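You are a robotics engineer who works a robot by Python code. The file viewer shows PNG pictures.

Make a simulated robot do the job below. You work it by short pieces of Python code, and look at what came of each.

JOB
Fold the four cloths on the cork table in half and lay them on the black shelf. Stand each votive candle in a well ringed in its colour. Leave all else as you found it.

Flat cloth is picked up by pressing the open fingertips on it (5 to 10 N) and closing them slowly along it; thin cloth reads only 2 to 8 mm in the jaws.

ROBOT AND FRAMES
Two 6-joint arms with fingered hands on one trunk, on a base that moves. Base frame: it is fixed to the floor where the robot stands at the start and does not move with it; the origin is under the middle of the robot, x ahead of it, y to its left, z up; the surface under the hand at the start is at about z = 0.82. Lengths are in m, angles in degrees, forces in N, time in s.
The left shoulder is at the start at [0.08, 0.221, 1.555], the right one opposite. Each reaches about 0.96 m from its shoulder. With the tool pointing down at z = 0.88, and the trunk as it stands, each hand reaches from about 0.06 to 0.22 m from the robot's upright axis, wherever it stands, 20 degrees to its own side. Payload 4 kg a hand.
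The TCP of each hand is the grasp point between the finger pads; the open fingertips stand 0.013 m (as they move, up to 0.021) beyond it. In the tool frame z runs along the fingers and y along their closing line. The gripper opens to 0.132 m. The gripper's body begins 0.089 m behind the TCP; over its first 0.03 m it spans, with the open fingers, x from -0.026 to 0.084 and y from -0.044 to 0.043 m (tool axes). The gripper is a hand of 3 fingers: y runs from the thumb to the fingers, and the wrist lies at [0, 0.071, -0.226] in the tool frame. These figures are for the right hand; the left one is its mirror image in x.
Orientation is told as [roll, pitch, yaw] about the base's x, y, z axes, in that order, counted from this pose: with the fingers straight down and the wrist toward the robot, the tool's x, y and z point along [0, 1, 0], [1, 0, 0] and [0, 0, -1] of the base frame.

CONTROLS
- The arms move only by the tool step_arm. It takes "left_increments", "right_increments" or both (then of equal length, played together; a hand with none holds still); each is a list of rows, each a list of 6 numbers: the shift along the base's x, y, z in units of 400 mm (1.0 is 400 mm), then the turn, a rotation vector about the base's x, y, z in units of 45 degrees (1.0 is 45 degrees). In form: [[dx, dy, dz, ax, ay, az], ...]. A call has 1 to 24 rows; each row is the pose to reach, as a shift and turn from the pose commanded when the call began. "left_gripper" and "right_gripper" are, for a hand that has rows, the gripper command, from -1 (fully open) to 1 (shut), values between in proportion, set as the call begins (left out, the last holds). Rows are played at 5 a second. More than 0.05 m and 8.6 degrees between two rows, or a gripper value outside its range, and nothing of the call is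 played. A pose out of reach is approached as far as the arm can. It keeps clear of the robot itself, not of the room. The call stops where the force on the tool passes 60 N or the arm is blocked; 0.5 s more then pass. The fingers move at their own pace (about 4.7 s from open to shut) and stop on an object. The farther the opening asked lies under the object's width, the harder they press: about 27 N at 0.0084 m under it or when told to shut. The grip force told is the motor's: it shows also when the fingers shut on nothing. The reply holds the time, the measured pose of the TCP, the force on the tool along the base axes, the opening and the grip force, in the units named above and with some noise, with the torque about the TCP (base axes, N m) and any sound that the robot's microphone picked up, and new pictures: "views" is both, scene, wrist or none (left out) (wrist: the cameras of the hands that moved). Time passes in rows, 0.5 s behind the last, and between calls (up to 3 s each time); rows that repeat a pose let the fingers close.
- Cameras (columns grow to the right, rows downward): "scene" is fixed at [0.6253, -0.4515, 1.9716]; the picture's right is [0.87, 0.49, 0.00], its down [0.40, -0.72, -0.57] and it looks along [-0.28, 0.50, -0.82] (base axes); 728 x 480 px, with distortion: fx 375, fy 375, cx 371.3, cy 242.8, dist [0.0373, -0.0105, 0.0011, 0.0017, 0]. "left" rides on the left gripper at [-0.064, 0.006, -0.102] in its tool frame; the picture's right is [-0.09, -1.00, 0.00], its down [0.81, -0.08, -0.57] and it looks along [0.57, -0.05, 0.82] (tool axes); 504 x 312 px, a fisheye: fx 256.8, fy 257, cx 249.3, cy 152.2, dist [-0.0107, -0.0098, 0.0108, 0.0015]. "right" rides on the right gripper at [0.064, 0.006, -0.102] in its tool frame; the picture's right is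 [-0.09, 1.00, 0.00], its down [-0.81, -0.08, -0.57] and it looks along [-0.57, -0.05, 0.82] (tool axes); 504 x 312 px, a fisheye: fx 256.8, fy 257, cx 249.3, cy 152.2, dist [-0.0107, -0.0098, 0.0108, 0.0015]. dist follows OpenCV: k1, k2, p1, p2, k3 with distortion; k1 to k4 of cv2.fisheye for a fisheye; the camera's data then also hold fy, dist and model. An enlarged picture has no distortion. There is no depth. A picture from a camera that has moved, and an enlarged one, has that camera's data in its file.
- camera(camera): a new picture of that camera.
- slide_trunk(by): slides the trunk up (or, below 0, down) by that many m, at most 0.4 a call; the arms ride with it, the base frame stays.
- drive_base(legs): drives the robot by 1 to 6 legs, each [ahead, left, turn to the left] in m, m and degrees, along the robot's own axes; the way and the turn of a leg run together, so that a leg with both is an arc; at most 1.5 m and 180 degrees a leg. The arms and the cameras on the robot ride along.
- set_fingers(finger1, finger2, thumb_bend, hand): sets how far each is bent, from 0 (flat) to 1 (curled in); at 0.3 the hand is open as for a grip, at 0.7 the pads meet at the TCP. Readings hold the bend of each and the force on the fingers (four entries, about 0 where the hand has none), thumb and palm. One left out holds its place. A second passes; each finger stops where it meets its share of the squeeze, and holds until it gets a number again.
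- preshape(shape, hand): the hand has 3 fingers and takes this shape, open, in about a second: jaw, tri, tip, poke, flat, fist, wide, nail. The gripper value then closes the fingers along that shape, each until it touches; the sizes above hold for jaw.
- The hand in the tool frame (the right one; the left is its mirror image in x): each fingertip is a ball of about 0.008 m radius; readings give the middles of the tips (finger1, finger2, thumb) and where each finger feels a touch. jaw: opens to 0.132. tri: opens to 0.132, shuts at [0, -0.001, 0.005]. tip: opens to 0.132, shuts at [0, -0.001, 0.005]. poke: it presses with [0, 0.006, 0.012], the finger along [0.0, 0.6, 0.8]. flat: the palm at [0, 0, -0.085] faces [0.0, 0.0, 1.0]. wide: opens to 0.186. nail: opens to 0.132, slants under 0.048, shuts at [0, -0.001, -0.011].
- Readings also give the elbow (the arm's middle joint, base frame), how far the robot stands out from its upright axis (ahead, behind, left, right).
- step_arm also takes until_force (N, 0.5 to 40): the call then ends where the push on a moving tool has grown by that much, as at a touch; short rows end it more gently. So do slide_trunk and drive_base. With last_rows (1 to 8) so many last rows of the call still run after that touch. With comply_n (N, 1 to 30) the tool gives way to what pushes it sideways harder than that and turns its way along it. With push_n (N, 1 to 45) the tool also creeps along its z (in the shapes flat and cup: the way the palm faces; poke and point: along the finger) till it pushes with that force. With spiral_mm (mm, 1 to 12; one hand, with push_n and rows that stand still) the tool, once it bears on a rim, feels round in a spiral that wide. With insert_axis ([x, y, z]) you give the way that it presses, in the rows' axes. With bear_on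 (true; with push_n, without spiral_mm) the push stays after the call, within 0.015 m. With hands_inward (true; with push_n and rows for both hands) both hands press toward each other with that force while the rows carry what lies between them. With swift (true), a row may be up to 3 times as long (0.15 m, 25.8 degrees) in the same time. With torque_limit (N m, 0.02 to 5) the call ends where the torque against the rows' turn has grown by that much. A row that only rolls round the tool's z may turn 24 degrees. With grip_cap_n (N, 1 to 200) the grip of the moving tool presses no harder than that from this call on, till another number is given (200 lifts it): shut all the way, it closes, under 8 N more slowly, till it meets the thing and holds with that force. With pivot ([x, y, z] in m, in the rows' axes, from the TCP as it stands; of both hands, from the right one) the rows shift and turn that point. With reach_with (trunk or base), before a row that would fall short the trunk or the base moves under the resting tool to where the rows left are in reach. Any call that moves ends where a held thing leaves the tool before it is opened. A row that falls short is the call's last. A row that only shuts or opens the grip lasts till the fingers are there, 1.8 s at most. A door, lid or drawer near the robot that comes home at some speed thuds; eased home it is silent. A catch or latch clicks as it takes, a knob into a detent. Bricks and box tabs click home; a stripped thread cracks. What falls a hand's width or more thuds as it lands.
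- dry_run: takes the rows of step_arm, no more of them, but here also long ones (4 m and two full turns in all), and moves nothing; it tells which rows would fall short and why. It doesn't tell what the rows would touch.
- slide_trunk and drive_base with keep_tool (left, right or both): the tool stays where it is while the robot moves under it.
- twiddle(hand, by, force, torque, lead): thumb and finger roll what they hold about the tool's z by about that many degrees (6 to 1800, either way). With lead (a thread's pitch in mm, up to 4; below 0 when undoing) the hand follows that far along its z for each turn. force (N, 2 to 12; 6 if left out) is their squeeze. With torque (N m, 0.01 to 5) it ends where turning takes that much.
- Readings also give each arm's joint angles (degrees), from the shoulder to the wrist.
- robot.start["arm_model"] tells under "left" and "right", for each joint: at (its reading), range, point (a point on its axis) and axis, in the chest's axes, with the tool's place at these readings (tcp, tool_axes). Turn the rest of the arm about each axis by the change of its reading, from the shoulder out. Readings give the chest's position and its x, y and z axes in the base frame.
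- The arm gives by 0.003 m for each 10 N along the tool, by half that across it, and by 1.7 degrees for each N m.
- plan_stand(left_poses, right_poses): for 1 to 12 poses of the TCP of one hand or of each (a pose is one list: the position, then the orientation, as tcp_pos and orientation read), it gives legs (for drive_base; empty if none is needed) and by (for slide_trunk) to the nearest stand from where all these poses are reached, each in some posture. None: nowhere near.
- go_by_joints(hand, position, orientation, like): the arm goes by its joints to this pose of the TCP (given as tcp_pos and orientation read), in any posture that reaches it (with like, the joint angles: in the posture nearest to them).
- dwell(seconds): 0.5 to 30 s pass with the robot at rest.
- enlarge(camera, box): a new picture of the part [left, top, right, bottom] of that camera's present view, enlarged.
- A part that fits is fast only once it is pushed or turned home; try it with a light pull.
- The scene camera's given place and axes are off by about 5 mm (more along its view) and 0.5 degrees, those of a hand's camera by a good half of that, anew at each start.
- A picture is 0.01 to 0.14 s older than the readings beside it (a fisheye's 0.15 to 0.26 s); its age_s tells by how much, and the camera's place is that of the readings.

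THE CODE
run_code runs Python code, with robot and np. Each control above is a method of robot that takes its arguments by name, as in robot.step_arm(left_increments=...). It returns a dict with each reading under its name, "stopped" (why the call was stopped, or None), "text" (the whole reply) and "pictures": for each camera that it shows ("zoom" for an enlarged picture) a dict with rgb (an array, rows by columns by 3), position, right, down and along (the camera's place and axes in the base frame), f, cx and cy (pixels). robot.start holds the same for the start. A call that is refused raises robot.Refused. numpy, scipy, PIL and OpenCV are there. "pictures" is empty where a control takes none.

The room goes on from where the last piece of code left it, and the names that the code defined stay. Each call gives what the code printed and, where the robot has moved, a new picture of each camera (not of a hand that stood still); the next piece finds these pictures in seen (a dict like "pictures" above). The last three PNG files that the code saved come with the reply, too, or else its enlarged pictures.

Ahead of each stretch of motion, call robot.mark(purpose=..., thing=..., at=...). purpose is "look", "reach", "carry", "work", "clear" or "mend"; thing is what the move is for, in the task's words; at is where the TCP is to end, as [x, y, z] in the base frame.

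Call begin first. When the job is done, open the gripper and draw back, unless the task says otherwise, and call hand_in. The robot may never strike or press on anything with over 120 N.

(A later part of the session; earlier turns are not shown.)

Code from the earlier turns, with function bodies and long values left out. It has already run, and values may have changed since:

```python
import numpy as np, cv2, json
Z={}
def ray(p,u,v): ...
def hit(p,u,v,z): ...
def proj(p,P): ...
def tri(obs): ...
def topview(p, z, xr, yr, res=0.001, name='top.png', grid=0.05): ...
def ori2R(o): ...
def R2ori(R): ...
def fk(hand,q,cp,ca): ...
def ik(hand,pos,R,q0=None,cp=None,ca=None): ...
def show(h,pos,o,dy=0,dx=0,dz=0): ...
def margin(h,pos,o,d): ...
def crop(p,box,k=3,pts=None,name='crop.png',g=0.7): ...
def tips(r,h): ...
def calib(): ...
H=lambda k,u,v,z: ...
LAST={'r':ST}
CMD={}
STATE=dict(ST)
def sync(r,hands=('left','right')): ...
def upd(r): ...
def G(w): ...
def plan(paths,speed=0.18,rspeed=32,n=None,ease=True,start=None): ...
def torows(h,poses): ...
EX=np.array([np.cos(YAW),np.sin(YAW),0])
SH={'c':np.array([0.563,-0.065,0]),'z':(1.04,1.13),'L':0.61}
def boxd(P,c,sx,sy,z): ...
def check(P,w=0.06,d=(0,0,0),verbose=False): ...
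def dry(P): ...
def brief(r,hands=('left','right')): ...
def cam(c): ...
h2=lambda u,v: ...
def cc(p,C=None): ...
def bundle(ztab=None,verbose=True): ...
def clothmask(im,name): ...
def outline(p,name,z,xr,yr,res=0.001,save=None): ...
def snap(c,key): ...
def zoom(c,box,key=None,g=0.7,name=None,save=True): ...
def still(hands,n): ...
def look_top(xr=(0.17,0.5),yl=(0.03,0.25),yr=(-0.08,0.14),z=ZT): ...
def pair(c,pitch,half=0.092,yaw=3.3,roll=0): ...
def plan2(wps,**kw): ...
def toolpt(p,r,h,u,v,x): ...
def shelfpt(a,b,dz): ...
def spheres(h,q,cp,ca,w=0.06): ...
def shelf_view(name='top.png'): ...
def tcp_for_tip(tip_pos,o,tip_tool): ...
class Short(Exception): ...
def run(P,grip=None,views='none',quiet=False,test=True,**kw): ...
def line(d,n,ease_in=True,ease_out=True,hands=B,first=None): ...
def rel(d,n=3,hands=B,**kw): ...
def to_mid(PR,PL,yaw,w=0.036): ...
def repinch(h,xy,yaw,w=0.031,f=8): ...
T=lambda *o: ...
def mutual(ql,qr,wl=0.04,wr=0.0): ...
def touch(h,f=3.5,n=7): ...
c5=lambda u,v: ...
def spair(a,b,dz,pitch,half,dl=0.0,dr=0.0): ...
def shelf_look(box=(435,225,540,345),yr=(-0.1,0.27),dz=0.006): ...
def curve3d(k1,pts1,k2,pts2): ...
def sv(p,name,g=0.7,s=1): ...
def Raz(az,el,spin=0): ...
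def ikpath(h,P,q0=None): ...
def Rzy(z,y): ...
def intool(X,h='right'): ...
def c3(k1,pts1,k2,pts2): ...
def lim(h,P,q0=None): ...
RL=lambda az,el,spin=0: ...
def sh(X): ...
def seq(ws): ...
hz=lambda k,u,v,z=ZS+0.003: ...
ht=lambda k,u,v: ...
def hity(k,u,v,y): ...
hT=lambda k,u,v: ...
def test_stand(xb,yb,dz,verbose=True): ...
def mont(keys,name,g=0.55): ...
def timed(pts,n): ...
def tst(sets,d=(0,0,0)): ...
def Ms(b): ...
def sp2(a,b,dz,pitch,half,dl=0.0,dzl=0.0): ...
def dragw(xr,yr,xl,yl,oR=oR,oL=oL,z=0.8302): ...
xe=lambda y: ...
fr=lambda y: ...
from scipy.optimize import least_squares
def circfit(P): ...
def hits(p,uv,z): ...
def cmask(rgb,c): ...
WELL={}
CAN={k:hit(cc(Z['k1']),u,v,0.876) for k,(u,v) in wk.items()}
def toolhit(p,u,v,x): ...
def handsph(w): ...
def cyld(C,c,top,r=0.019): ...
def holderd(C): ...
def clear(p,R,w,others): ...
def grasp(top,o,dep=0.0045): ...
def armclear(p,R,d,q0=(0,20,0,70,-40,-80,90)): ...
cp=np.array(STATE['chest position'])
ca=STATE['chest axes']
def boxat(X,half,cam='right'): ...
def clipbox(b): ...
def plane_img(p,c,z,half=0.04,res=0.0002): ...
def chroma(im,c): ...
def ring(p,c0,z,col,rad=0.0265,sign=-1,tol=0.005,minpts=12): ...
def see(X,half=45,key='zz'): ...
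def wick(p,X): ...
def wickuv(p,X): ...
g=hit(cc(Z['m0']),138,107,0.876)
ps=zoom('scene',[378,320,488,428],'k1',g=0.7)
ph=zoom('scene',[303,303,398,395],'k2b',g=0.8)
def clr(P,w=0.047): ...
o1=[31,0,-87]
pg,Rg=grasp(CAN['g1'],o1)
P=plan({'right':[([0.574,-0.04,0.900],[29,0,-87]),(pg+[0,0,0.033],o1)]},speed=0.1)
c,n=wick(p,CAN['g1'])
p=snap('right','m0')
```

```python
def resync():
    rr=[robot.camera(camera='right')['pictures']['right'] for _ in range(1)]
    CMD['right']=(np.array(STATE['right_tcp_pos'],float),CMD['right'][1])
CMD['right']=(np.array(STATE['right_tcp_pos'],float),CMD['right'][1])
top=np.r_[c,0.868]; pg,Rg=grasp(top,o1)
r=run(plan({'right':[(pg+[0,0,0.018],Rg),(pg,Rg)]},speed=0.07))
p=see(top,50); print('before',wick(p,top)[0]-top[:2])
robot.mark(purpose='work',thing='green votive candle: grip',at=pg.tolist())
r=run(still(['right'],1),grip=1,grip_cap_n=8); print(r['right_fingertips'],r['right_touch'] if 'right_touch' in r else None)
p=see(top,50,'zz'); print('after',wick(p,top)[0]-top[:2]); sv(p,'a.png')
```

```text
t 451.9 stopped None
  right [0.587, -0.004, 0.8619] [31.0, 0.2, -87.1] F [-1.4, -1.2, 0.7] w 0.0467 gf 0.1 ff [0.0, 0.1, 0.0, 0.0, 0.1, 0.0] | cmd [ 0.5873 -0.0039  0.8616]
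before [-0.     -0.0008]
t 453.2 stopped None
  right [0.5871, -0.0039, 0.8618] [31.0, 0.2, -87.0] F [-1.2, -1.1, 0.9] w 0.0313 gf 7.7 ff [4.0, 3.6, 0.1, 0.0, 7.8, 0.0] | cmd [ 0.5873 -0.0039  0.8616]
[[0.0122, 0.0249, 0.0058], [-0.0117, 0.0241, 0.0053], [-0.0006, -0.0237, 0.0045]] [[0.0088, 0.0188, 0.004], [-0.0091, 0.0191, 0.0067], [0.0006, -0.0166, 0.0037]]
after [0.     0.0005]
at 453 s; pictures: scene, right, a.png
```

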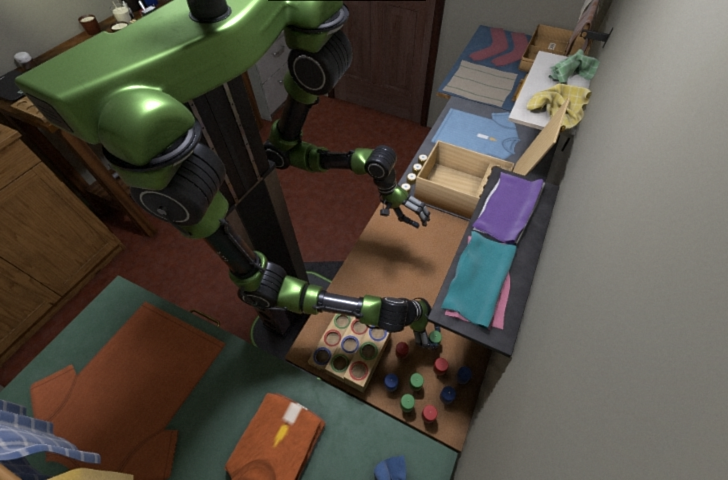

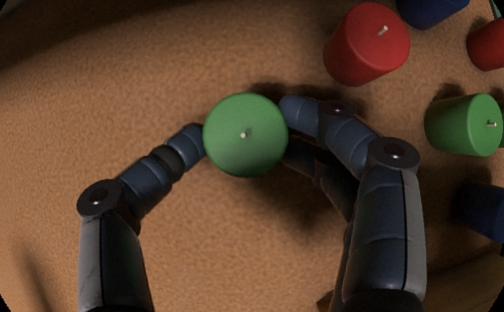

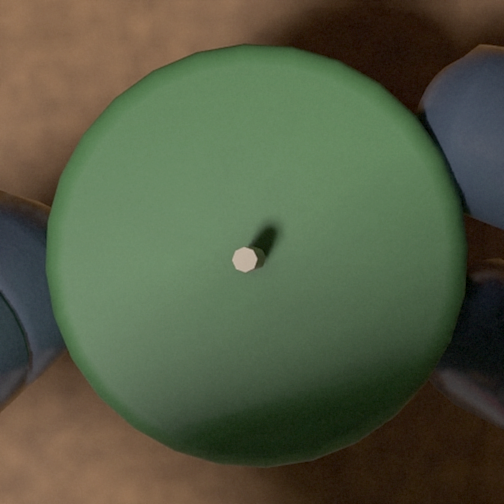

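```python
def held(top):
    p=see(top,50,'zz'); c,n=wick(p,top); R=ori2R(STATE['right_orientation']); return (np.r_[c,top[2]]-np.array(STATE['right_tcp_pos']))@R
H=held(top); print(H)
OFF=np.array([-0.002,-0.0005,0.0])
def over(wl,o,gap=0.008): return WELL[wl][1]+OFF+[0,0,0.047+gap]-ori2R(o)@H
wl=(1,0); pw=over(wl,o1); print(pw)
P=plan({'right':[(pg+[-0.004,-0.002,0.025],o1),([0.53,-0.045,0.937],o1),([0.44,-0.15,0.95],o1),(pw+[0.004,0.006,0.027],o1),(pw,o1)]},speed=0.17); clr(P,0.036)
robot.mark(purpose='carry',thing='green votive candle',at=(pw-[0,0,0.023]).tolist())
r=run(P)
def align(wl,zr=None):
    col,X=WELL[wl]; R=ori2R(STATE['right_orientation']); tp=np.array(STATE['right_tcp_pos']); topn=tp+R@H
    p=see(topn,75,'zz'); cw,n=wick(p,topn); c,r_,n2=ring(p,X+OFF,X[2] if zr is None else zr,col)
    print('wick-model',(cw-topn[:2]).round(4),n,'ring',(c-X[:2]).round(4),round(r_,4),n2,'ring-wick',(c-cw).round(4),'cam-ring',(p['position'][:2]-c).round(3)); sv(p,'a.png'); return c,cw,r_
c,cw,r_=align(wl); zoom('scene',[303,303,398,395],'k2b',g=0.8)
```

```text
[ 0.0054  0.0007 -0.004 ]
[ 0.3771 -0.2138  0.9148]
shelf (np.float64(0.025), 'cam') wall 0.154 q5 90.0 elbow 87.0 128.0
Traceback (most recent call last):
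  File "code236", line 10, in <module>
    r=run(P)
  File "code42", line 11, in run
    if 'every row is in reach' not in t: raise Short(t)
                                         ^^^^^^^^^^^^^^
Short: right hand would fall short: row 10, 11, 12, 13 (row 10: the arm would meet the robot's body; short by 0.005 m and 0.0 degrees; no clear posture reaches the last pose from here; it does with the base 0.0 m ahead and 0.1 to the left; it does with the tool turned by [13.0, 1.0, 8.0] degrees about the base axes; with reach_with the robot looks for a place from which the rows are in reach)
right fingertips at the last pose, as now bent (base frame): [[0.391, -0.238, 0.917], [0.371, -0.238, 0.905], [0.378, -0.19, 0.912]]
at 453 s; pictures: scene, 811_zoom.png
```

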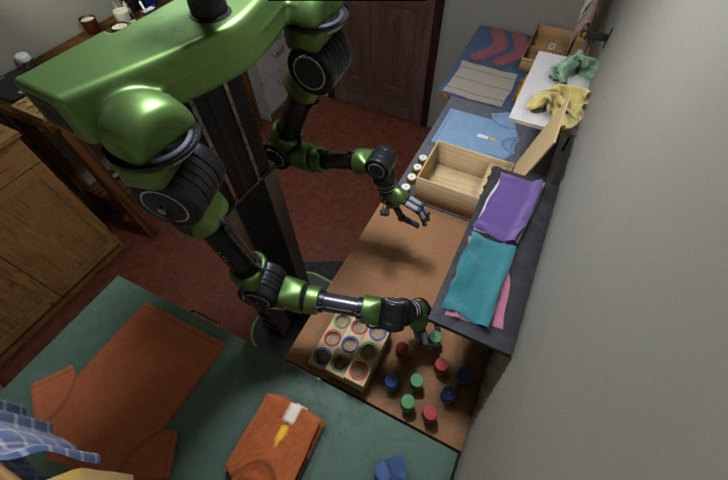

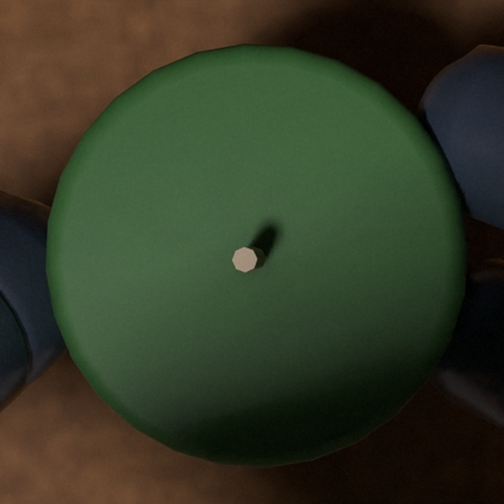

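```python
def pose(top,o,dz=0): p,R=grasp(top,o); return [*(p+[0,0,dz]).round(4).tolist(),*o]
wt=lambda wl: WELL[wl][1]+[0,0,0.032]
poses=[pose(CAN['b1'],[32,0,-60]),pose(CAN['b3'],[20,0,-60]),pose(CAN['r3'],[14,0,-87]),pose(CAN['r2'],[28,0,-60]),
       pose(wt((1,0)),[31,0,-87]),pose(wt((1,0)),[31,0,-87],0.06),pose(wt((0,0)),[32,0,-87]),pose(wt((0,0)),[32,0,-87],0.08),pose(wt((0,1)),[14,0,-87],0.08),pose(wt((0,2)),[14,0,-87],0.08),pose(wt((2,0)),[28,0,-87],0.04)]
print(robot.plan_stand(right_poses=poses)['text'])
def reach(ps):
    out=[]
    for q in ps:
        t=robot.dry_run(right_increments=torows('right',[(np.array(q[:3]),ori2R(q[3:]))]))['text'].split('\n')[0]; out.append(t[:230])
    return out
for q,t in zip(poses,reach(poses)): print(q,t)
```

```text
legs: [[0.15, -0.075, 0.0], [0.0, 0.0, -15.0]]
by: 0.0
[0.703, -0.0617, 0.8614, 32, 0, -60] every row is in reach
[0.6847, -0.1337, 0.8641, 20, 0, -60] every row is in reach
[0.6611, -0.2032, 0.8654, 14, 0, -87] every row is in reach
[0.6363, -0.0712, 0.8623, 28, 0, -60] every row is in reach
[0.3794, -0.2127, 0.8916, 31, 0, -87] right hand would fall short: row 1 (row 1: the arm would meet the robot's body; short by 0.04 m and 0.0 degrees; no clear posture reaches the last pose from here; it does with the base 0.0 m ahead and 0.1 to the left; it does with
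[0.3794, -0.2127, 0.9516, 31, 0, -87] right hand would fall short: row 1 (row 1: the arm would meet the robot's body; short by 0.043 m and 0.0 degrees; no clear posture reaches the last pose from here; it does with the base 0.0 m ahead and 0.1 to the left; it does wit
[0.3168, -0.2164, 0.8694, 32, 0, -87] right hand would fall short: row 1 (row 1: the arm would meet the robot's body; short by 0.077 m and 0.0 degrees; the last pose is in reach with the trunk moved by -0.7 m; with reach_with the robot looks for a place from which the
[0.3168, -0.2164, 0.9494, 32, 0, -87] right hand would fall short: row 1 (row 1: the arm would meet the robot's body; short by 0.081 m and 0.0 degrees; the last pose is in reach with the trunk moved by -0.6 m; with reach_with the robot looks for a place from which the
[0.3146, -0.154, 0.9534, 14, 0, -87] every row is in reach
[0.3117, -0.092, 0.9534, 14, 0, -87] every row is in reach
[0.4413, -0.2093, 0.9543, 28, 0, -87] every row is in reach
at 453 s; pictures: scene
```

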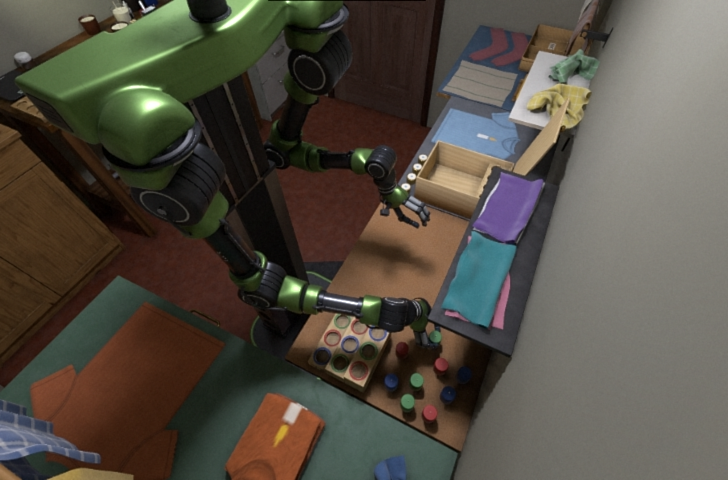

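```python
a=robot.camera(camera='scene')['pictures']['scene']; b=robot.camera(camera='right')['pictures']['right']
from PIL import Image
Image.fromarray(a['rgb']).resize((1456,960),Image.LANCZOS).save('s0.png'); Image.fromarray(b['rgb']).resize((1008,624),Image.LANCZOS).save('r0.png')
```

```text
at 453 s; pictures: s0.png, r0.png
```

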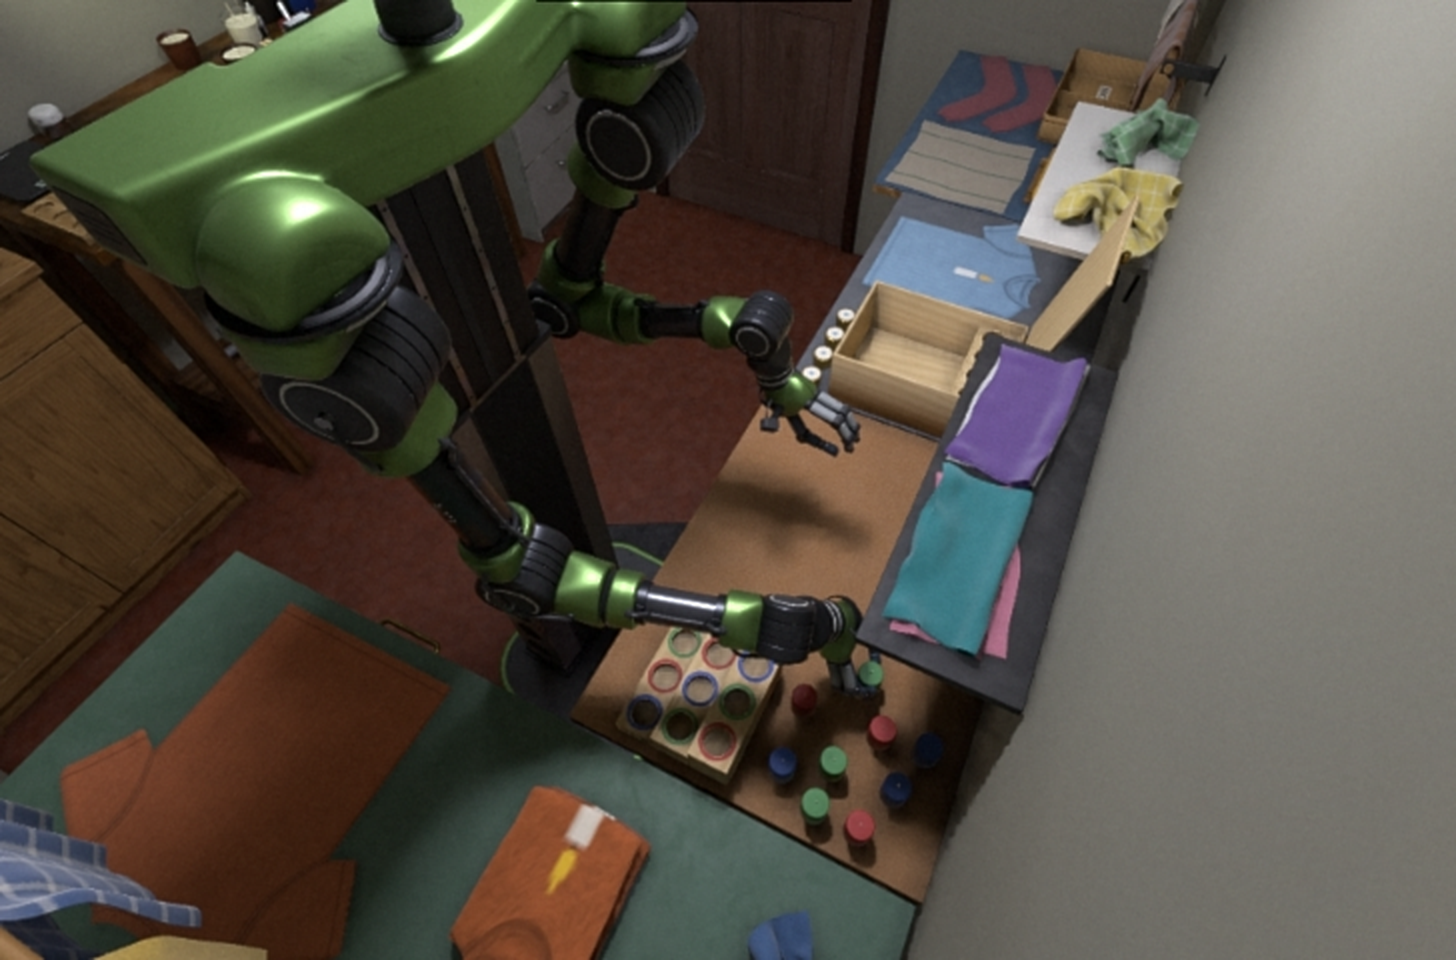

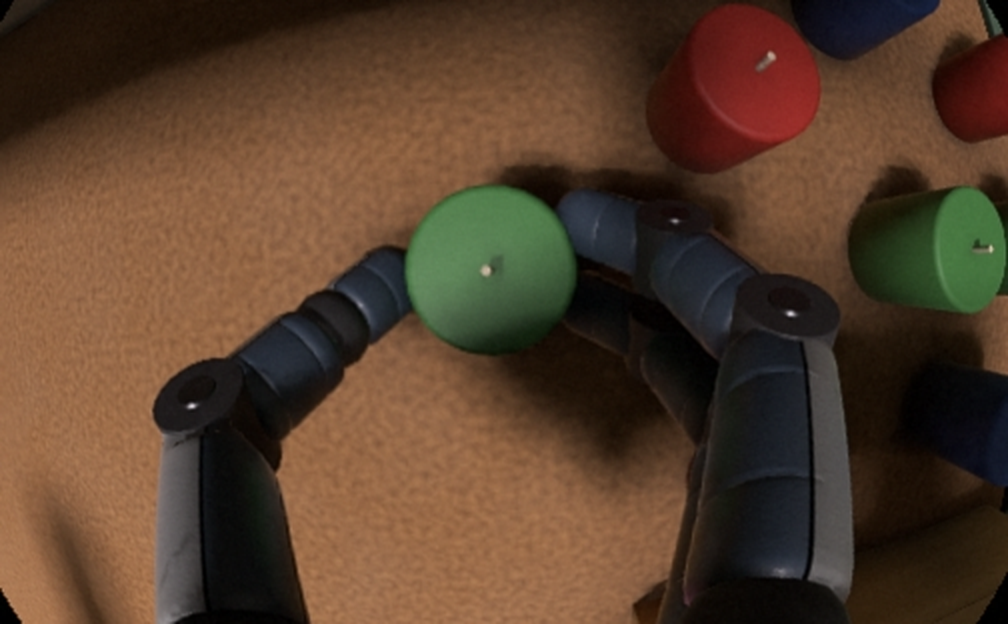

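```python
yaws=list(range(-157,-16,10))
print('yaw      ',' '.join('%5d'%y for y in yaws))
for t in (31,12):
  for wl in WELL:
    oth=[wt(k) for k in WELL if k!=wl]; row=[]
    for y in yaws:
        p,R=grasp(wt(wl),[t,0,y]); d=clear(p,R,0.043,oth); c=min(d['cand'],d['holder'])
        tx=reach([pose(wt(wl),[t,0,y])])[0]; ok='every row is in reach' in tx
        row.append('%4.0f%s'%(c*1000,' ' if ok else 'x'))
    print(t,wl,WELL[wl][0],' '.join(row))
```

```text
yaw        -157  -147  -137  -127  -117  -107   -97   -87   -77   -67   -57   -47   -37   -27   -17
31 (0, 0) b   -7x   -4    -1     3    -0x   -3x   -4x   -2x    2x    5x    2x   -0x   -2x   -2x   -5x
31 (0, 1) r   -7x   -4x   -1x    3    -0    -4    -4    -2x   -7x  -10x  -10x   -7x   -2x   -2x   -5x
31 (0, 2) g   -7x   -5x   -2x    2x    4     1    -0    -0    -7   -10   -10    -6    -2    -2x   -6x
31 (1, 0) g   -7x   -5    -1     2     0    -3x   -4x   -3x    1x    5     2    -1x   -2x   -2x   -5x
31 (1, 1) b   -7x   -4x   -1     3    -0    -3    -4    -2    -7   -10   -10    -7    -2x   -2x   -5x
31 (1, 2) r   -7x   -5x   -1x    3     5     1    -0    -0    -7   -10   -10    -7    -2    -2x   -5x
31 (2, 0) r    5     5     7     5    -0    -3    -4    -2     2     7     7     7x    7x    7x    7x
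31 (2, 1) g    5x    5     7     4    -0    -3    -4    -2    -7   -10   -10    -7    -2x    5x    7x
31 (2, 2) b    5x    5x    7     7     5     1    -0    -0    -7   -10   -10    -6    -2     5x    7x
12 (0, 0) b   -4    -3    -0     3x    6x    2x   -0x   -0x    1x    4x    1x   -1x   -2x   -2x   -7x
12 (0, 1) r   -4x   -3    -0     3     2    -0    -0    -1    -3    -4    -3    -1x   -2x   -2x   -7x
12 (0, 2) g   -4x   -3x   -1     3     2    -0    -0     1    -3    -5    -4    -2    -2    -2x   -8x
12 (1, 0) g   -4    -3    -0     3     7     2    -0    -1     1     4     1x   -1x   -2x   -2x   -8x
12 (1, 1) b   -4    -3    -0     3     2    -0    -0    -1    -3    -4    -4    -1x   -2x   -2x   -7x
12 (1, 2) r   -4x   -3x   -0     3     2    -0     0     1    -3    -4    -3    -1    -2x   -2x   -7x
12 (2, 0) r   10    10    12    12     6     2    -0    -1     1     5    10x   15x   15x   15x   14x
12 (2, 1) g   10    10    11     6     2    -0    -0    -0    -3    -4    -4     0x    6x   13x   14x
12 (2, 2) b   10x   10    11     6     2    -0     0     1    -3    -4    -3     0     6x   13x   14x
at 453 s; pictures: scene
```

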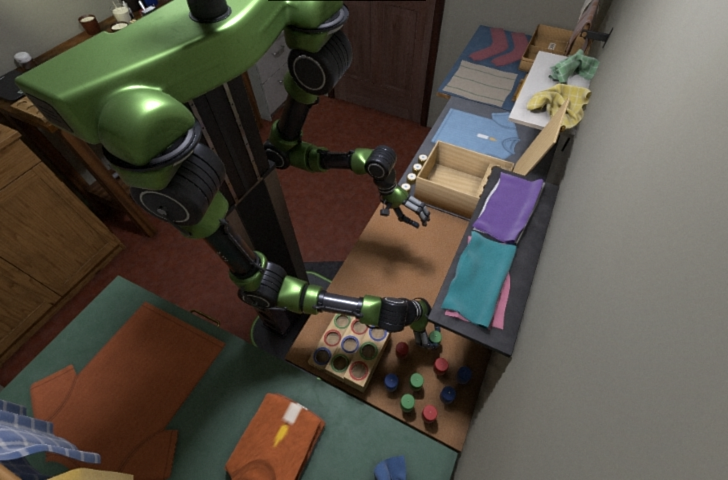

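```python
wl=(1,0); o2=[31,0,-124]
pe=over(wl,o2,0.008); p0=CMD['right'][0]
P=plan({'right':[(p0+[-0.002,0,0.022],o1),(np.array([0.53,-0.015,0.925]),[31,0,-92]),(np.array([0.46,-0.08,0.962]),[31,0,-108]),(pe+[0.012,0.025,0.04],o2),(pe+[0,0,0.015],o2),(pe,o2)]},speed=0.17)
clr(P,0.031)
oth=[CAN[k] for k in CAN if k!='g1']
def pathclear(P,oth,w=0.031,hold=True):
    out=[]
    for p,R in P['right']:
        d=clear(p,R,w,oth)
        if hold:
            top=p+R@H; an=np.radians(np.arange(0,360,30)); C=np.array([top+[0.019*np.cos(a),0.019*np.sin(a),-z] for a in an for z in (0.047,0.03)])
            d['c_hold']=holderd(C).min(); d['c_cand']=min([cyld(C,o,o[2]).min() for o in oth]+[9])
        out.append(d)
    print({k:(round(float(min(d[k] for d in out)),4),int(np.argmin([d[k] for d in out]))) for k in out[0]},len(out))
pathclear(P,oth); print(pe)
print(robot.dry_run(right_increments=torows('right',P['right']))['text'][:300])
```

```text
shelf (np.float64(0.032), 'wrist') wall 0.153 q5 62.0 elbow 87.0 131.0
{'holder': (0.0215, 13), 'wall': (0.1531, 0), 'table': (0.0338, 0), 'cand': (0.0315, 0), 'c_hold': (0.008, 13), 'c_cand': (0.036, 3)} 14
[ 0.378  -0.2123  0.9148]
every row is in reach
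right fingertips at the last pose, as now bent (base frame): [[0.375, -0.24, 0.917], [0.358, -0.228, 0.905], [0.393, -0.194, 0.912]]
at 453 s; pictures: scene
```

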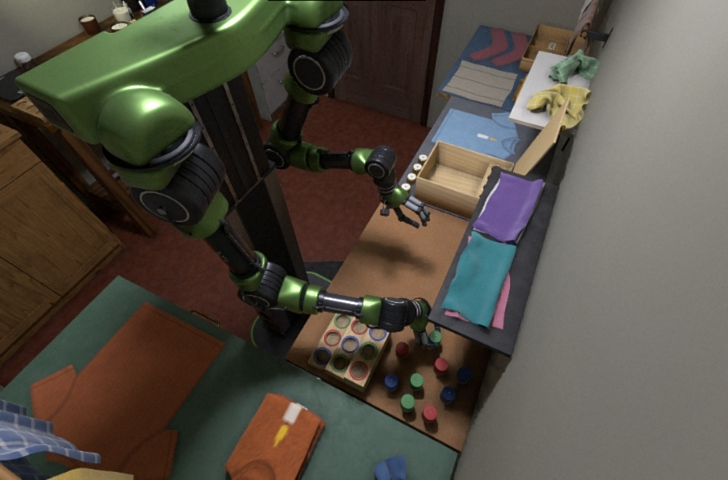

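```python
robot.mark(purpose='carry',thing='green votive candle',at=(pe-[0,0,0.023]).round(3).tolist())
r=run(P)
def topnow(): return np.array(STATE['right_tcp_pos'])+ori2R(STATE['right_orientation'])@H
p=snap('right','a'); sv(p,'a.png',0.7,2); print(topnow(),held(topnow()),H)
```

```text
t 457.2 stopped None
  right [0.3784, -0.2128, 0.9153] [30.9, 0.2, -123.7] F [-1.1, -1.1, -0.2] w 0.0315 gf 7.8 ff [3.9, 3.7, 0.0, 0.0, 7.9, 0.1] | cmd [ 0.378  -0.2123  0.9148]
[ 0.3802 -0.2148  0.9215] [ 0.0049  0.0009 -0.0043] [ 0.0054  0.0007 -0.004 ]
at 457 s; pictures: scene, right, a.png
```

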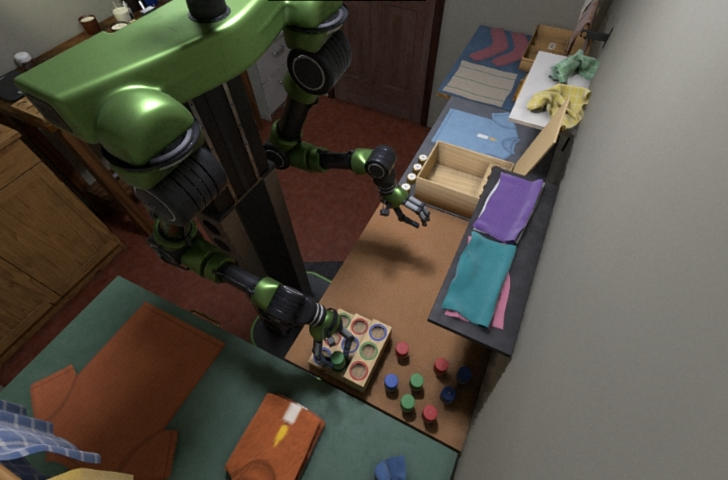

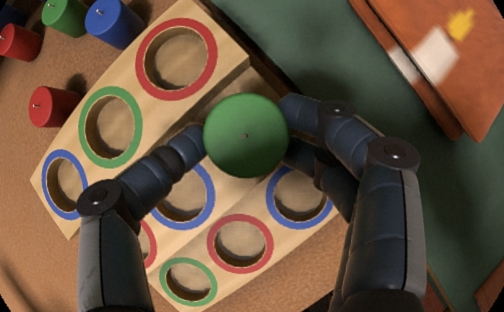

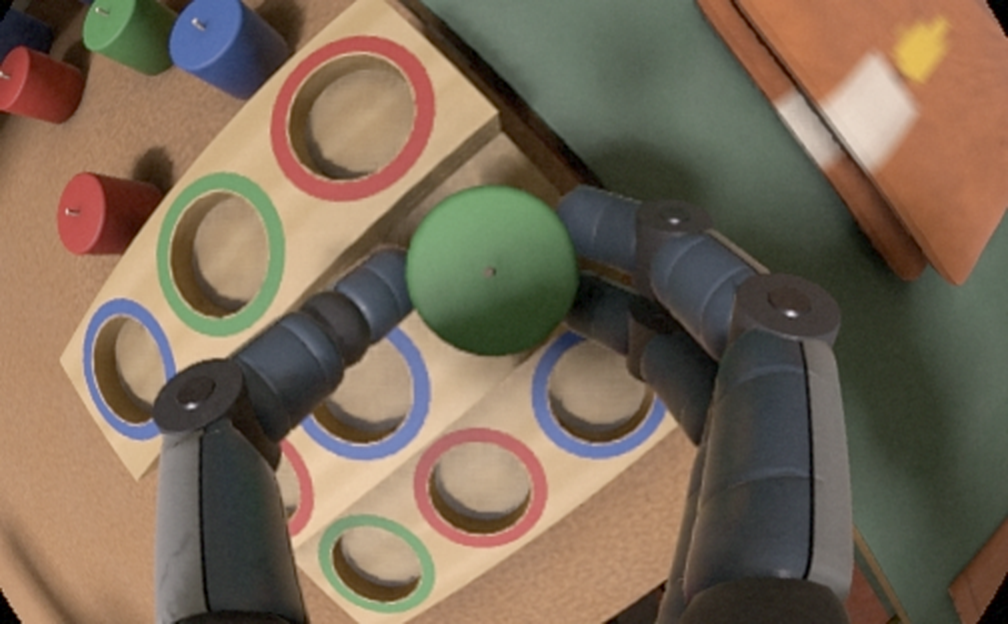

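```python
def rings(keys):
    out={}
    for k in keys:
        col,c=WELL[k]
        try:
            p=see(c+OFF,62,'zr'); xy,rr,n=ring(p,c+OFF,c[2],col); out[k]=(xy,rr,n); print(k,col,((xy-c[:2])*1000).round(1),'r %.1f'%(rr*1000),n)
        except Exception as e: print(k,'fail',e)
    return out
RG=rings([(2,0),(2,1),(2,2),(1,1),(0,0),(0,1),(0,2)])
p=see(topnow(),50,'zz'); print('cam',np.array(p['position']).round(4),'wick',wick(p,topnow()),'well',WELL[wl][1])
sv(p,'zz.png')
```

```text
(2, 0) r [2.3 1.7] r 27.3 62
(2, 1) g [2.7 2.8] r 27.3 64
(2, 2) b [2.7 4. ] r 27.3 58
(1, 1) b [1.3 3.1] r 27.4 51
(0, 0) b [-0.1  2.3] r 27.4 58
(0, 1) r [-0.1  3.2] r 27.4 60
(0, 2) g [-0.3  4.4] r 27.3 64
cam [ 0.3776 -0.219   1.0363] wick (array([ 0.3795, -0.2146]), 186) well [ 0.3817 -0.2138  0.866 ]
at 457 s; pictures: zz.png
```

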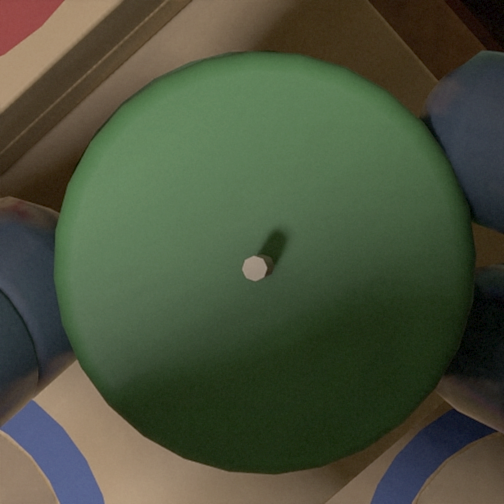

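```python
def fitholder(RG,camp):
    K=list(RG); A=np.array([WELL[k][1] for k in K]); M=np.array([RG[k][0] for k in K]); c0=WELL[(1,1)][1][:2]
    def model(x,A):
        a=x[2]; Rm=np.array([[np.cos(a),-np.sin(a)],[np.sin(a),np.cos(a)]]); return c0+x[:2]+(A[:,:2]-c0)@Rm.T
    def f(x):
        T_=model(x,A); s=(camp[2]-A[:,2])/(camp[2]-A[:,2]-x[3]); return ((camp[:2]+(T_-camp[:2])*s[:,None])-M).ravel()
    s=least_squares(f,np.zeros(4),loss='soft_l1',f_scale=0.0003)
    print('holder fit dxy',(s.x[:2]*1000).round(1),'rot %.2f dz %.1f rms %.2f'%(np.degrees(s.x[2]),s.x[3]*1000,1000*np.sqrt(np.mean(s.fun**2))))
    return {k:np.r_[model(s.x,WELL[k][1][None])[0],WELL[k][1][2]+s.x[3]] for k in WELL}
camp=np.array(p['position']); W2=fitholder(RG,camp); print(W2[wl].round(4))
tp=topnow(); pz=see(tp,55,'zz'); print('disc',ring(pz,tp,tp[2]-0.002,'g',rad=0.019,tol=0.003))
ps=zoom('scene',[305,330,375,390],'zs',g=0.6)
```

```text
holder fit dxy [1.1 1.8] rot -0.33 dz 3.2 rms 0.23
[ 0.3825 -0.2121  0.8692]
disc (array([ 0.3796, -0.2149]), np.float64(0.019486093481147198), 67)
at 457 s; pictures: zs.png
```

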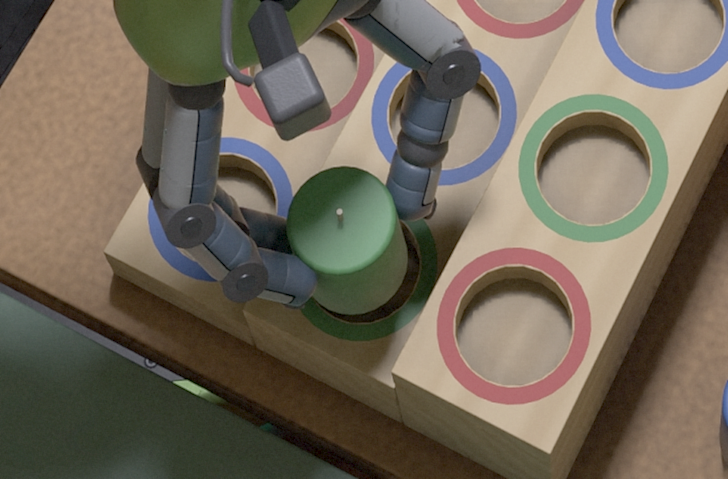

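```python
def lower(dxy,gap=0.008,extra=0.004,uf=3.5):
    p0,R0=CMD['right']; d=np.r_[dxy,0]; zs=[-0.002,-0.004,-0.007]; z=-0.007
    while z>-(gap+0.015+extra)+1e-6: z=max(z-0.005,-(gap+0.015+extra)); zs.append(z)
    P={'right':[(p0+d*(0.7 if i==0 else 1)+[0,0,z],R0) for i,z in enumerate(zs)]}
    r=run(P,until_force=uf); print('candle bottom z',round(topnow()[2]-0.047,4),'floor',round(WELL[wl][1][2]-0.015,4)); return r
r=lower([0.0029,0.0028])
ps=zoom('scene',[305,330,375,390],'zs',g=0.6)
```

```text
t 458.8 stopped stopped in row 6 (right hand): the force on the tool changed by as much as was asked; the commanded pose now lies on the row's line, as far along as the tool got
  right [0.3813, -0.2092, 0.9056] [30.9, 0.1, -123.7] F [-1.6, -1.7, -0.7] w 0.0315 gf 8.0 ff [4.8, 4.1, 0.0, 0.0, 8.1, 0.2] | cmd [ 0.3813 -0.2092  0.9056]
candle bottom z 0.8648 floor 0.851
at 459 s; pictures: scene, right, zs.png
```

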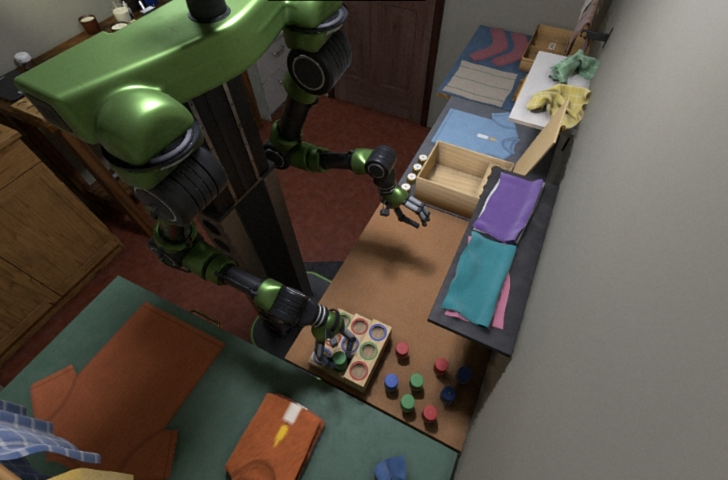

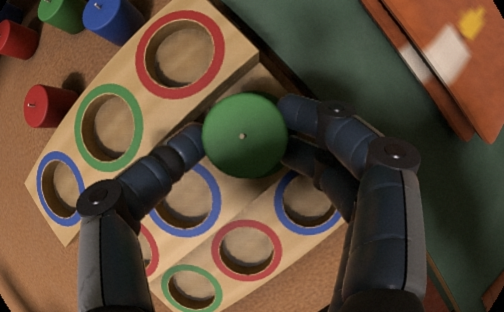

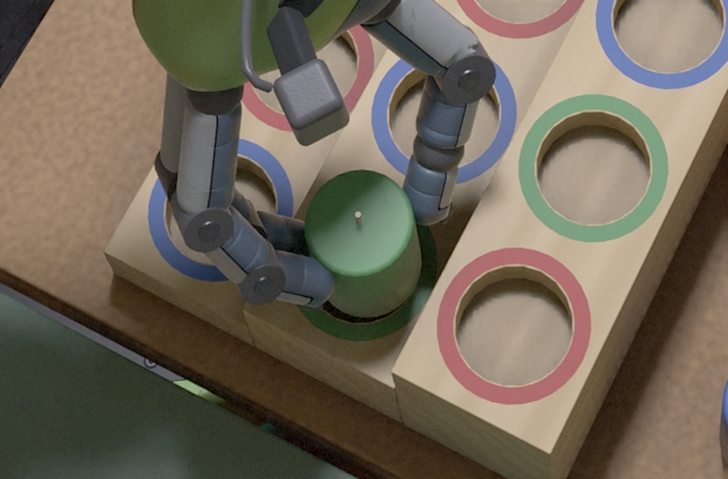

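```python
tp=topnow(); pz=see(tp,55,'zz'); sv(pz,'zz.png'); print(tp,'cam',pz['position'],'disc',ring(pz,tp,tp[2]-0.002,'g',rad=0.019,tol=0.003),'wick',wick(pz,tp))
RG=rings([(2,0),(2,1),(2,2),(1,1),(0,0),(0,1),(0,2)]); W2=fitholder(RG,np.array(pz['position'])); print(W2[wl])
ps=zoom('scene',[325,345,355,370],'zs',g=0.5)
print(STATE['right_force'],STATE['right_wrist_torque'],STATE['right_touch'] if 'right_touch' in LAST['r'] else '')
print(LAST['r']['text'])
```

```text
[ 0.3831 -0.2112  0.9118] cam [ 0.3806 -0.2154  1.0265] disc (array([ 0.3828, -0.2108]), np.float64(0.019430949127463768), 47) wick (array([ 0.383 , -0.2104]), 188)
(2, 0) r [1.7 1.1] r 27.5 53
(2, 1) g [1.9 2.7] r 27.5 54
(2, 2) b [1.9 4.4] r 27.4 49
(1, 1) b [-0.2  2.9] r 27.6 53
(0, 0) b [-1.9  1.5] r 27.5 54
(0, 1) r [-1.8  2.8] r 27.6 52
(0, 2) g [-2.2  4.4] r 27.5 56
holder fit dxy [-0.2  1. ] rot -0.28 dz 4.3 rms 0.26
[ 0.3812 -0.2128  0.8703]
[-1.6, -1.7, -0.7] [0.18, -0.04, 0.13] [[0.0089, 0.0188, 0.004], [-0.0093, 0.0193, 0.0075], [0.0013, -0.0168, 0.0041]]
time: 458.8
left_tcp_pos: [0.4015, 0.2502, 1.0204]
left_orientation: [0.1, -55.0, -0.1]
left_force: [-0.3, 0.7, -1.2]
left_wrist_torque: [-0.13, -0.09, -0.1]
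left_opening: 0.0281
left_gripper_force: 0.1
left_shape: jaw
left_bend: [0.61, 0.62, 0.62]
left_finger forces: [0.1, 0.0, 0.1, 0.0, 0.0, 0.0]
left_fingertips: [[-0.0128, 0.0228, 0.0056], [0.0115, 0.0223, 0.0051], [0.0002, -0.0234, 0.0036]]
left_joint angles: [7.3, -34.0, 0.0, 141.1, 2.3, -91.8, -6.8]
left_elbow: [-0.088, 0.218, 1.142]
right_tcp_pos: [0.3813, -0.2092, 0.9056]
right_orientation: [30.9, 0.1, -123.7]
right_force: [-1.6, -1.7, -0.7]
right_wrist_torque: [0.18, -0.04, 0.13]
right_opening: 0.0315
right_gripper_force: 8.0
right_shape: jaw
right_bend: [0.6, 0.6, 0.61]
right_finger forces: [4.8, 4.1, 0.0, 0.0, 8.1, 0.2]
right_fingertips: [[0.0119, 0.0233, 0.0052], [-0.0117, 0.0241, 0.0053], [0.0003, -0.0237, 0.0041]]
right_touch: [[0.0089, 0.0188, 0.004], [-0.0093, 0.0193, 0.0075], [0.0013, -0.0168, 0.0041]]
right_joint angles: [-2.6, -36.4, 0.0, 124.6, 24.1, -43.8, 103.7]
right_elbow: [-0.104, -0.209, 1.15]
right joints allow a turn about the tool's z of: [20.0, -110.0]
trunk travel left (down, up): [-0.727, 0.113]
robot x, y, heading: [0.0071, 0.0216, -0.3]
stands out: [0.42, 0.29, 0.29, 0.31]
chest position: [0.0205, 0.0074, 1.4756]
chest axes: [[1.0, -0.0022, -0.0084], [0.0022, 1.0, 0.0084], [0.0084, -0.0085, 0.9999]]
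stopped in row 6 (right hand): the force on the tool changed by as much as was asked; the commanded pose now lies on the row's line, as far along as the tool got
at 459 s; pictures: zz.png, zs.png
```

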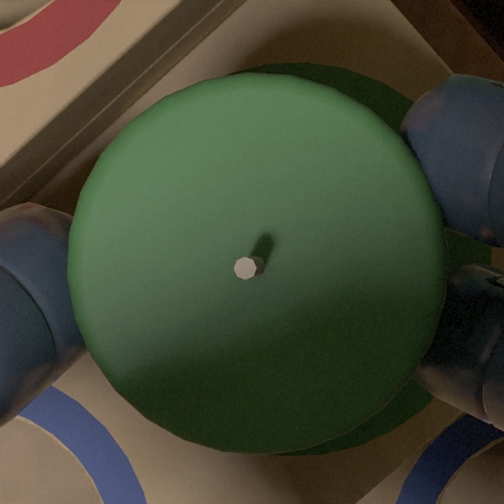

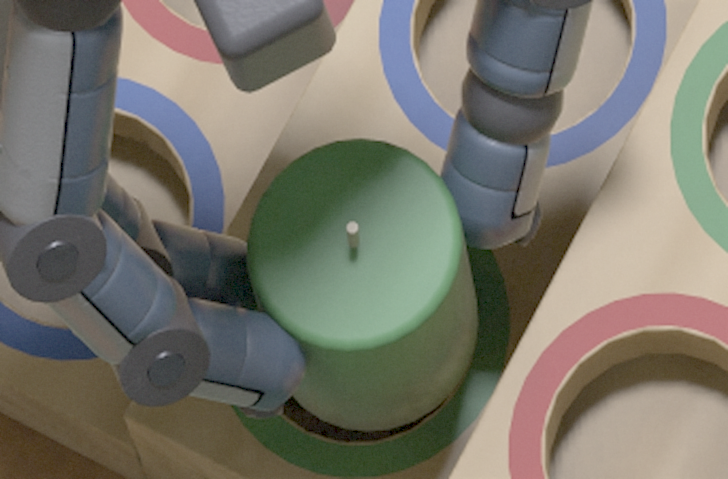

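```python
p0,R0=CMD['right']; R0=ori2R(o2); d=np.array([-0.0014,-0.0018,0])
P={'right':[(p0+d+[0,0,z],R0) for z in (0,-0.001,-0.004,-0.008,-0.012,-0.015,-0.018)]}
r=run(P,until_force=4); print('candle bottom z',round(topnow()[2]-0.047,4),'floor',round(WELL[wl][1][2]-0.015,4))
ps=zoom('scene',[325,345,355,370],'zs',g=0.5)
```

```text
Traceback (most recent call last):
  File "code247", line 3, in <module>
    r=run(P,until_force=4); print('candle bottom z',round(topnow()[2]-0.047,4),'floor',round(WELL[wl][1][2]-0.015,4))
  File "code42", line 11, in run
    if 'every row is in reach' not in t: raise Short(t)
                                         ^^^^^^^^^^^^^^
Short: right hand would fall short: row 1, 2, 3, 4, 5, 6, 7 (row 1: joint 6 at its end (1 is at the shoulder); short by 0.002 m and 100.0 degrees; another posture of the arm reaches the last pose; with reach_with the robot looks for a place from which the rows are in reach)
right fingertips at the last pose, as now bent (base frame): [[0.361, -0.196, 0.876], [0.384, -0.19, 0.871], [0.386, -0.234, 0.895]]
at 459 s; pictures: scene
```

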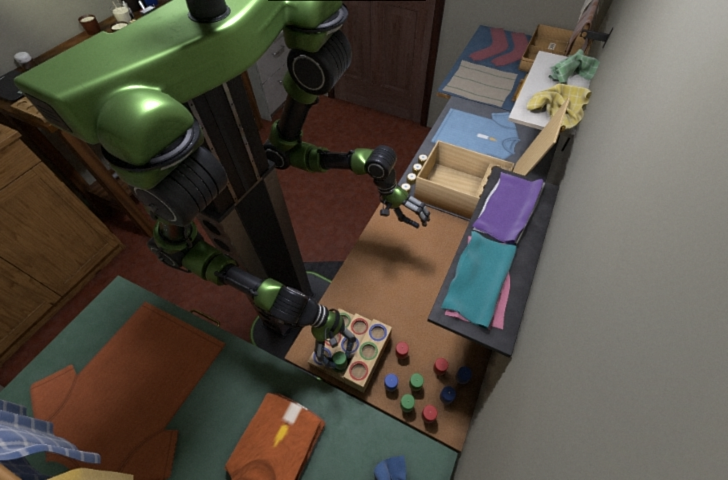

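```python
R0=np.array([[0,1,0],[1,0,0],[0,0,-1.]])
print(ori2R(o2).round(3)); print(CMD['right'])
import types
used=set()
for nme,f in list(globals().items()):
    if isinstance(f,types.FunctionType) and f.__code__.co_filename.startswith('code'):
        st=[f.__code__]
        while st:
            c=st.pop(); used|={x for x in c.co_names if x in globals() and not callable(globals()[x]) and not isinstance(globals()[x],types.ModuleType)}; st+=[k for k in c.co_consts if isinstance(k,types.CodeType)]
print(sorted(used))
```

```text
[[ 0.711 -0.559  0.427]
 [-0.479 -0.829 -0.288]
 [ 0.515  0.    -0.857]]
(array([ 0.3813, -0.2092,  0.9056]), array([[ 0.7134, -0.5548,  0.4281],
       [-0.4768, -0.832 , -0.2837],
       [ 0.5135, -0.0017, -0.8581]]))
['AM', 'B', 'CAL', 'CALS', 'CMD', 'CORR', 'EX', 'EY', 'FLAT', 'H', 'HO', 'KN', 'LAST', 'OFF', 'PTS', 'R0', 'RAYS', 'ROWZ', 'Rr_', 'SH', 'ST', 'STATE', 'WELL', 'XP', 'Z', 'ZS', 'ZT', 'cL', 'cR', 'ca', 'cp', 'cs', 'eL', 'eR', 'r_', 'robot', 'th', 'tp', 'wl', 'x']
at 459 s; pictures: none, as the robot has not moved
```

```python
pc,Rc=CMD['right']; d=np.array([-0.0014,-0.0018,0])
P={'right':[(pc+d+[0,0,z],Rc) for z in (0,-0.001,-0.004,-0.008,-0.012,-0.015,-0.018)]}
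r=run(P,until_force=4); print('candle bottom z',round(topnow()[2]-0.047,4),'floor',round(WELL[wl][1][2]-0.015,4))
ps=zoom('scene',[325,345,355,370],'zs',g=0.5)
```

```text
t 460.8 stopped stopped in row 7 (right hand): the force on the tool changed by as much as was asked; the commanded pose now lies on the row's line, as far along as the tool got
  right [0.3809, -0.2116, 0.8952] [30.9, 0.2, -123.7] F [-1.7, -0.8, 1.3] w 0.0315 gf 7.7 ff [3.8, 4.5, 0.1, 0.1, 8.1, 0.1] | cmd [ 0.3809 -0.2116  0.8952]
candle bottom z 0.8544 floor 0.851
at 461 s; pictures: scene, right, zs.png
```

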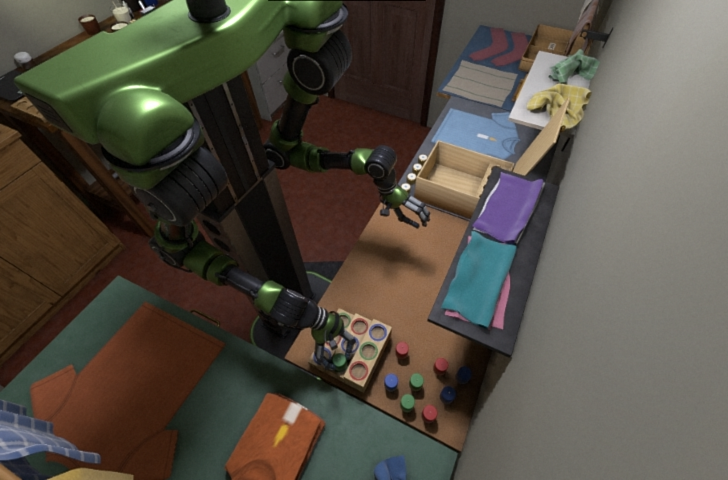

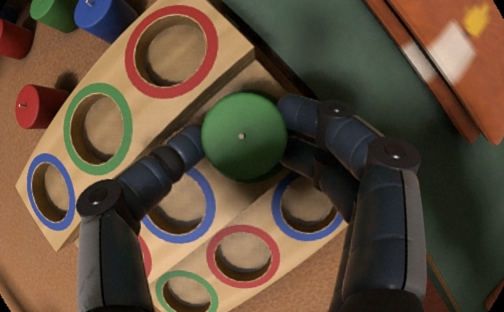

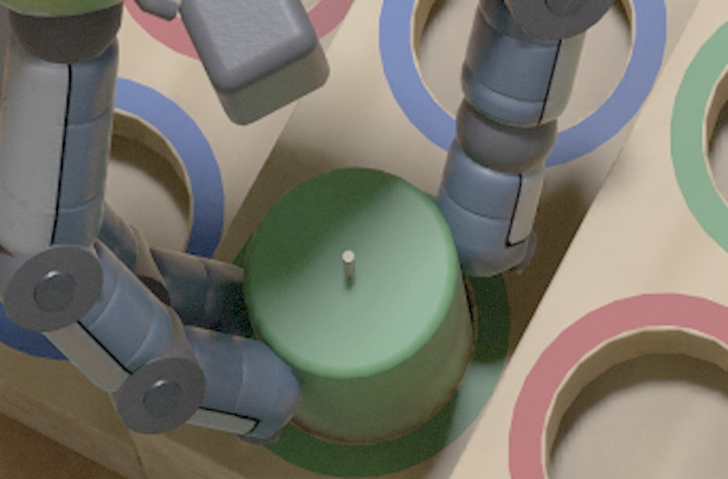

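```python
ps=zoom('scene',[370,330,490,430],'zs',g=0.6,save=False)
im=Image.fromarray(((ps['rgb']/255.)**0.6*255).astype(np.uint8))
from PIL import ImageDraw
dr=ImageDraw.Draw(im)
CAN.pop('g1',None); PLACED={(1,0):'g1'}
for k,c in CAN.items():
    an=np.radians(np.arange(0,361,15)); uv=proj(cc(ps),np.c_[c[0]+0.019*np.cos(an),c[1]+0.019*np.sin(an),np.full(len(an),c[2])]); dr.line([tuple(x) for x in uv],fill=(255,255,0)); dr.text(tuple(uv[0]),k)
im.save('ov.png')
def armclr(p,R,w=0.047,q0=None):
    q,e,ea=ik('right',p,R,STATE['right_joint angles'] if q0 is None else q0,cp,ca); S=spheres('right',q,cp,ca,w)
    return min(boxd(c,SH['c'],0.21,SH['L'],SH['z'])-r_ for c,r_,nm in S),min((np.array([0.7655,-0.06,0])-c)@EX-r_ for c,r_,nm in S),e
def picktab(k,rest,ts=(12,20,28,34),ys=range(-140,-39,10)):
    print(k,'rest',rest,'\n  yaw',' '.join('%4d'%y for y in ys))
    for t in ts:
        row=[]
        for y in ys:
            p,R=grasp(CAN[k],[t,0,y]); d=clear(p,R,0.047,[CAN[j] for j in rest]+[wt(j) for j in PLACED]); s,wa,e=armclr(p,R); s2,_,_=armclr(p+[0,0,0.02],R)
            c=min(d['cand'],d['holder'],d['wall'],wa); row.append('%3.0f%s'%(c*1000,'x' if e>0.002 else 's' if min(s,s2)<0.015 else ' '))
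        print('  t%d'%t,' '.join(row))
order=['b2','r1','g2','g3','r3','b3','r2','b1']
for i,k in enumerate(order): picktab(k,order[i+1:])
```

```text
b2 rest ['r1', 'g2', 'g3', 'r3', 'b3', 'r2', 'b1'] 
  yaw -140 -130 -120 -110 -100  -90  -80  -70  -60  -50  -40
  t12   3    5   10   15   22   26   20   15   10    6    4x
  t20  -1    1    4    9   15   22   21   16   12    7    5x
  t28  -6   -5   -2    2    7   14   21   16   10    5    2 
  t34  -9   -8   -6   -4    1    8   14   10    4    0   -2 
r1 rest ['g2', 'g3', 'r3', 'b3', 'r2', 'b1'] 
  yaw -140 -130 -120 -110 -100  -90  -80  -70  -60  -50  -40
  t12  -5   -3    1    6   13   20   28   23   15    8    3s
  t20 -10   -8   -4    1    7   14   22   16    9    3   -1 
  t28 -12  -10   -8   -6    0    6   14   10    2   -2   -4 
  t34 -14  -12  -12   -9   -5    0    8    5   -2   -7   -8 
g2 rest ['g3', 'r3', 'b3', 'r2', 'b1'] 
  yaw -140 -130 -120 -110 -100  -90  -80  -70  -60  -50  -40
  t12  12s   6    2   -1   -2    0   -4   -5   -5   -1    5 
  t20  12s   7    3   -0   -2   -0   -5   -8   -8   -4    2 
  t28  12    8    4    0   -1   -1   -7   -9   -9   -8   -1 
  t34  13    9    5    1   -1   -1   -7  -12  -12   -9   -5 
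g3 rest ['r3', 'b3', 'r2', 'b1'] 
  yaw -140 -130 -120 -110 -100  -90  -80  -70  -60  -50  -40
  t12  14   20   26   32   38   36   30   24   19   14    9 
  t20  15   20   26   32   38   36   30   25   19   14   10 
  t28  15   20   26   32   38   36   31   25   20   15   11 
  t34  15   21   26   31   30   29   29   26   21   16   11 
r3 rest ['b3', 'r2', 'b1'] 
  yaw -140 -130 -120 -110 -100  -90  -80  -70  -60  -50  -40
  t12  16   11    9    8   10   14   20   25   31   37   35 
  t20  13    9    7    7   10   15   20   26   31   37   43 
  t28   9s   6    6    7   11   16   21   26   32   37   43 
  t34   6s   4    4    7   11   16   21   26   32   37   43 
b3 rest ['r2', 'b1'] 
  yaw -140 -130 -120 -110 -100  -90  -80  -70  -60  -50  -40
  t12  18s  13s  10s   8   10   13   17   14   12   13   13x
  t20  15s  11s   8s   7s   9   13   15   12   11   12   16 
  t28  11s   7s   6s   6s   9   14   11    9   10   12   16 
  t34   8s   5s   4s   6s   9s  12    8    7    8   12   17 
r2 rest ['b1'] 
  yaw -140 -130 -120 -110 -100  -90  -80  -70  -60  -50  -40
  t12  15s  21s  27s  33s  39s  41s  35s  30s  24s  19s  14s
  t20  16s  21s  27s  33s  39s  41s  36s  30s  25s  19s  15s
  t28  16s  21s  27s  33s  39s  42s  36s  31s  25   20   15 
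  t34  16s  21s  27s  33   39s  42s  37s  31   26   21   16 
b1 rest [] 
  yaw -140 -130 -120 -110 -100  -90  -80  -70  -60  -50  -40
  t12   8s  11s   6s   2s  -1s  -3s  -3s  -3s  -1x   2x   6x
  t20  12s  20s  21s  18s  17s  15s  14s  14s  15s  16s  15x
  t28  15s  24s  34s  35s  34s  33s  33s  32s  29s  23   16 
  t34  17s  27s  34s  39s  44s  43s  38s  33s  29   25   18
at 461 s; pictures: ov.png
```

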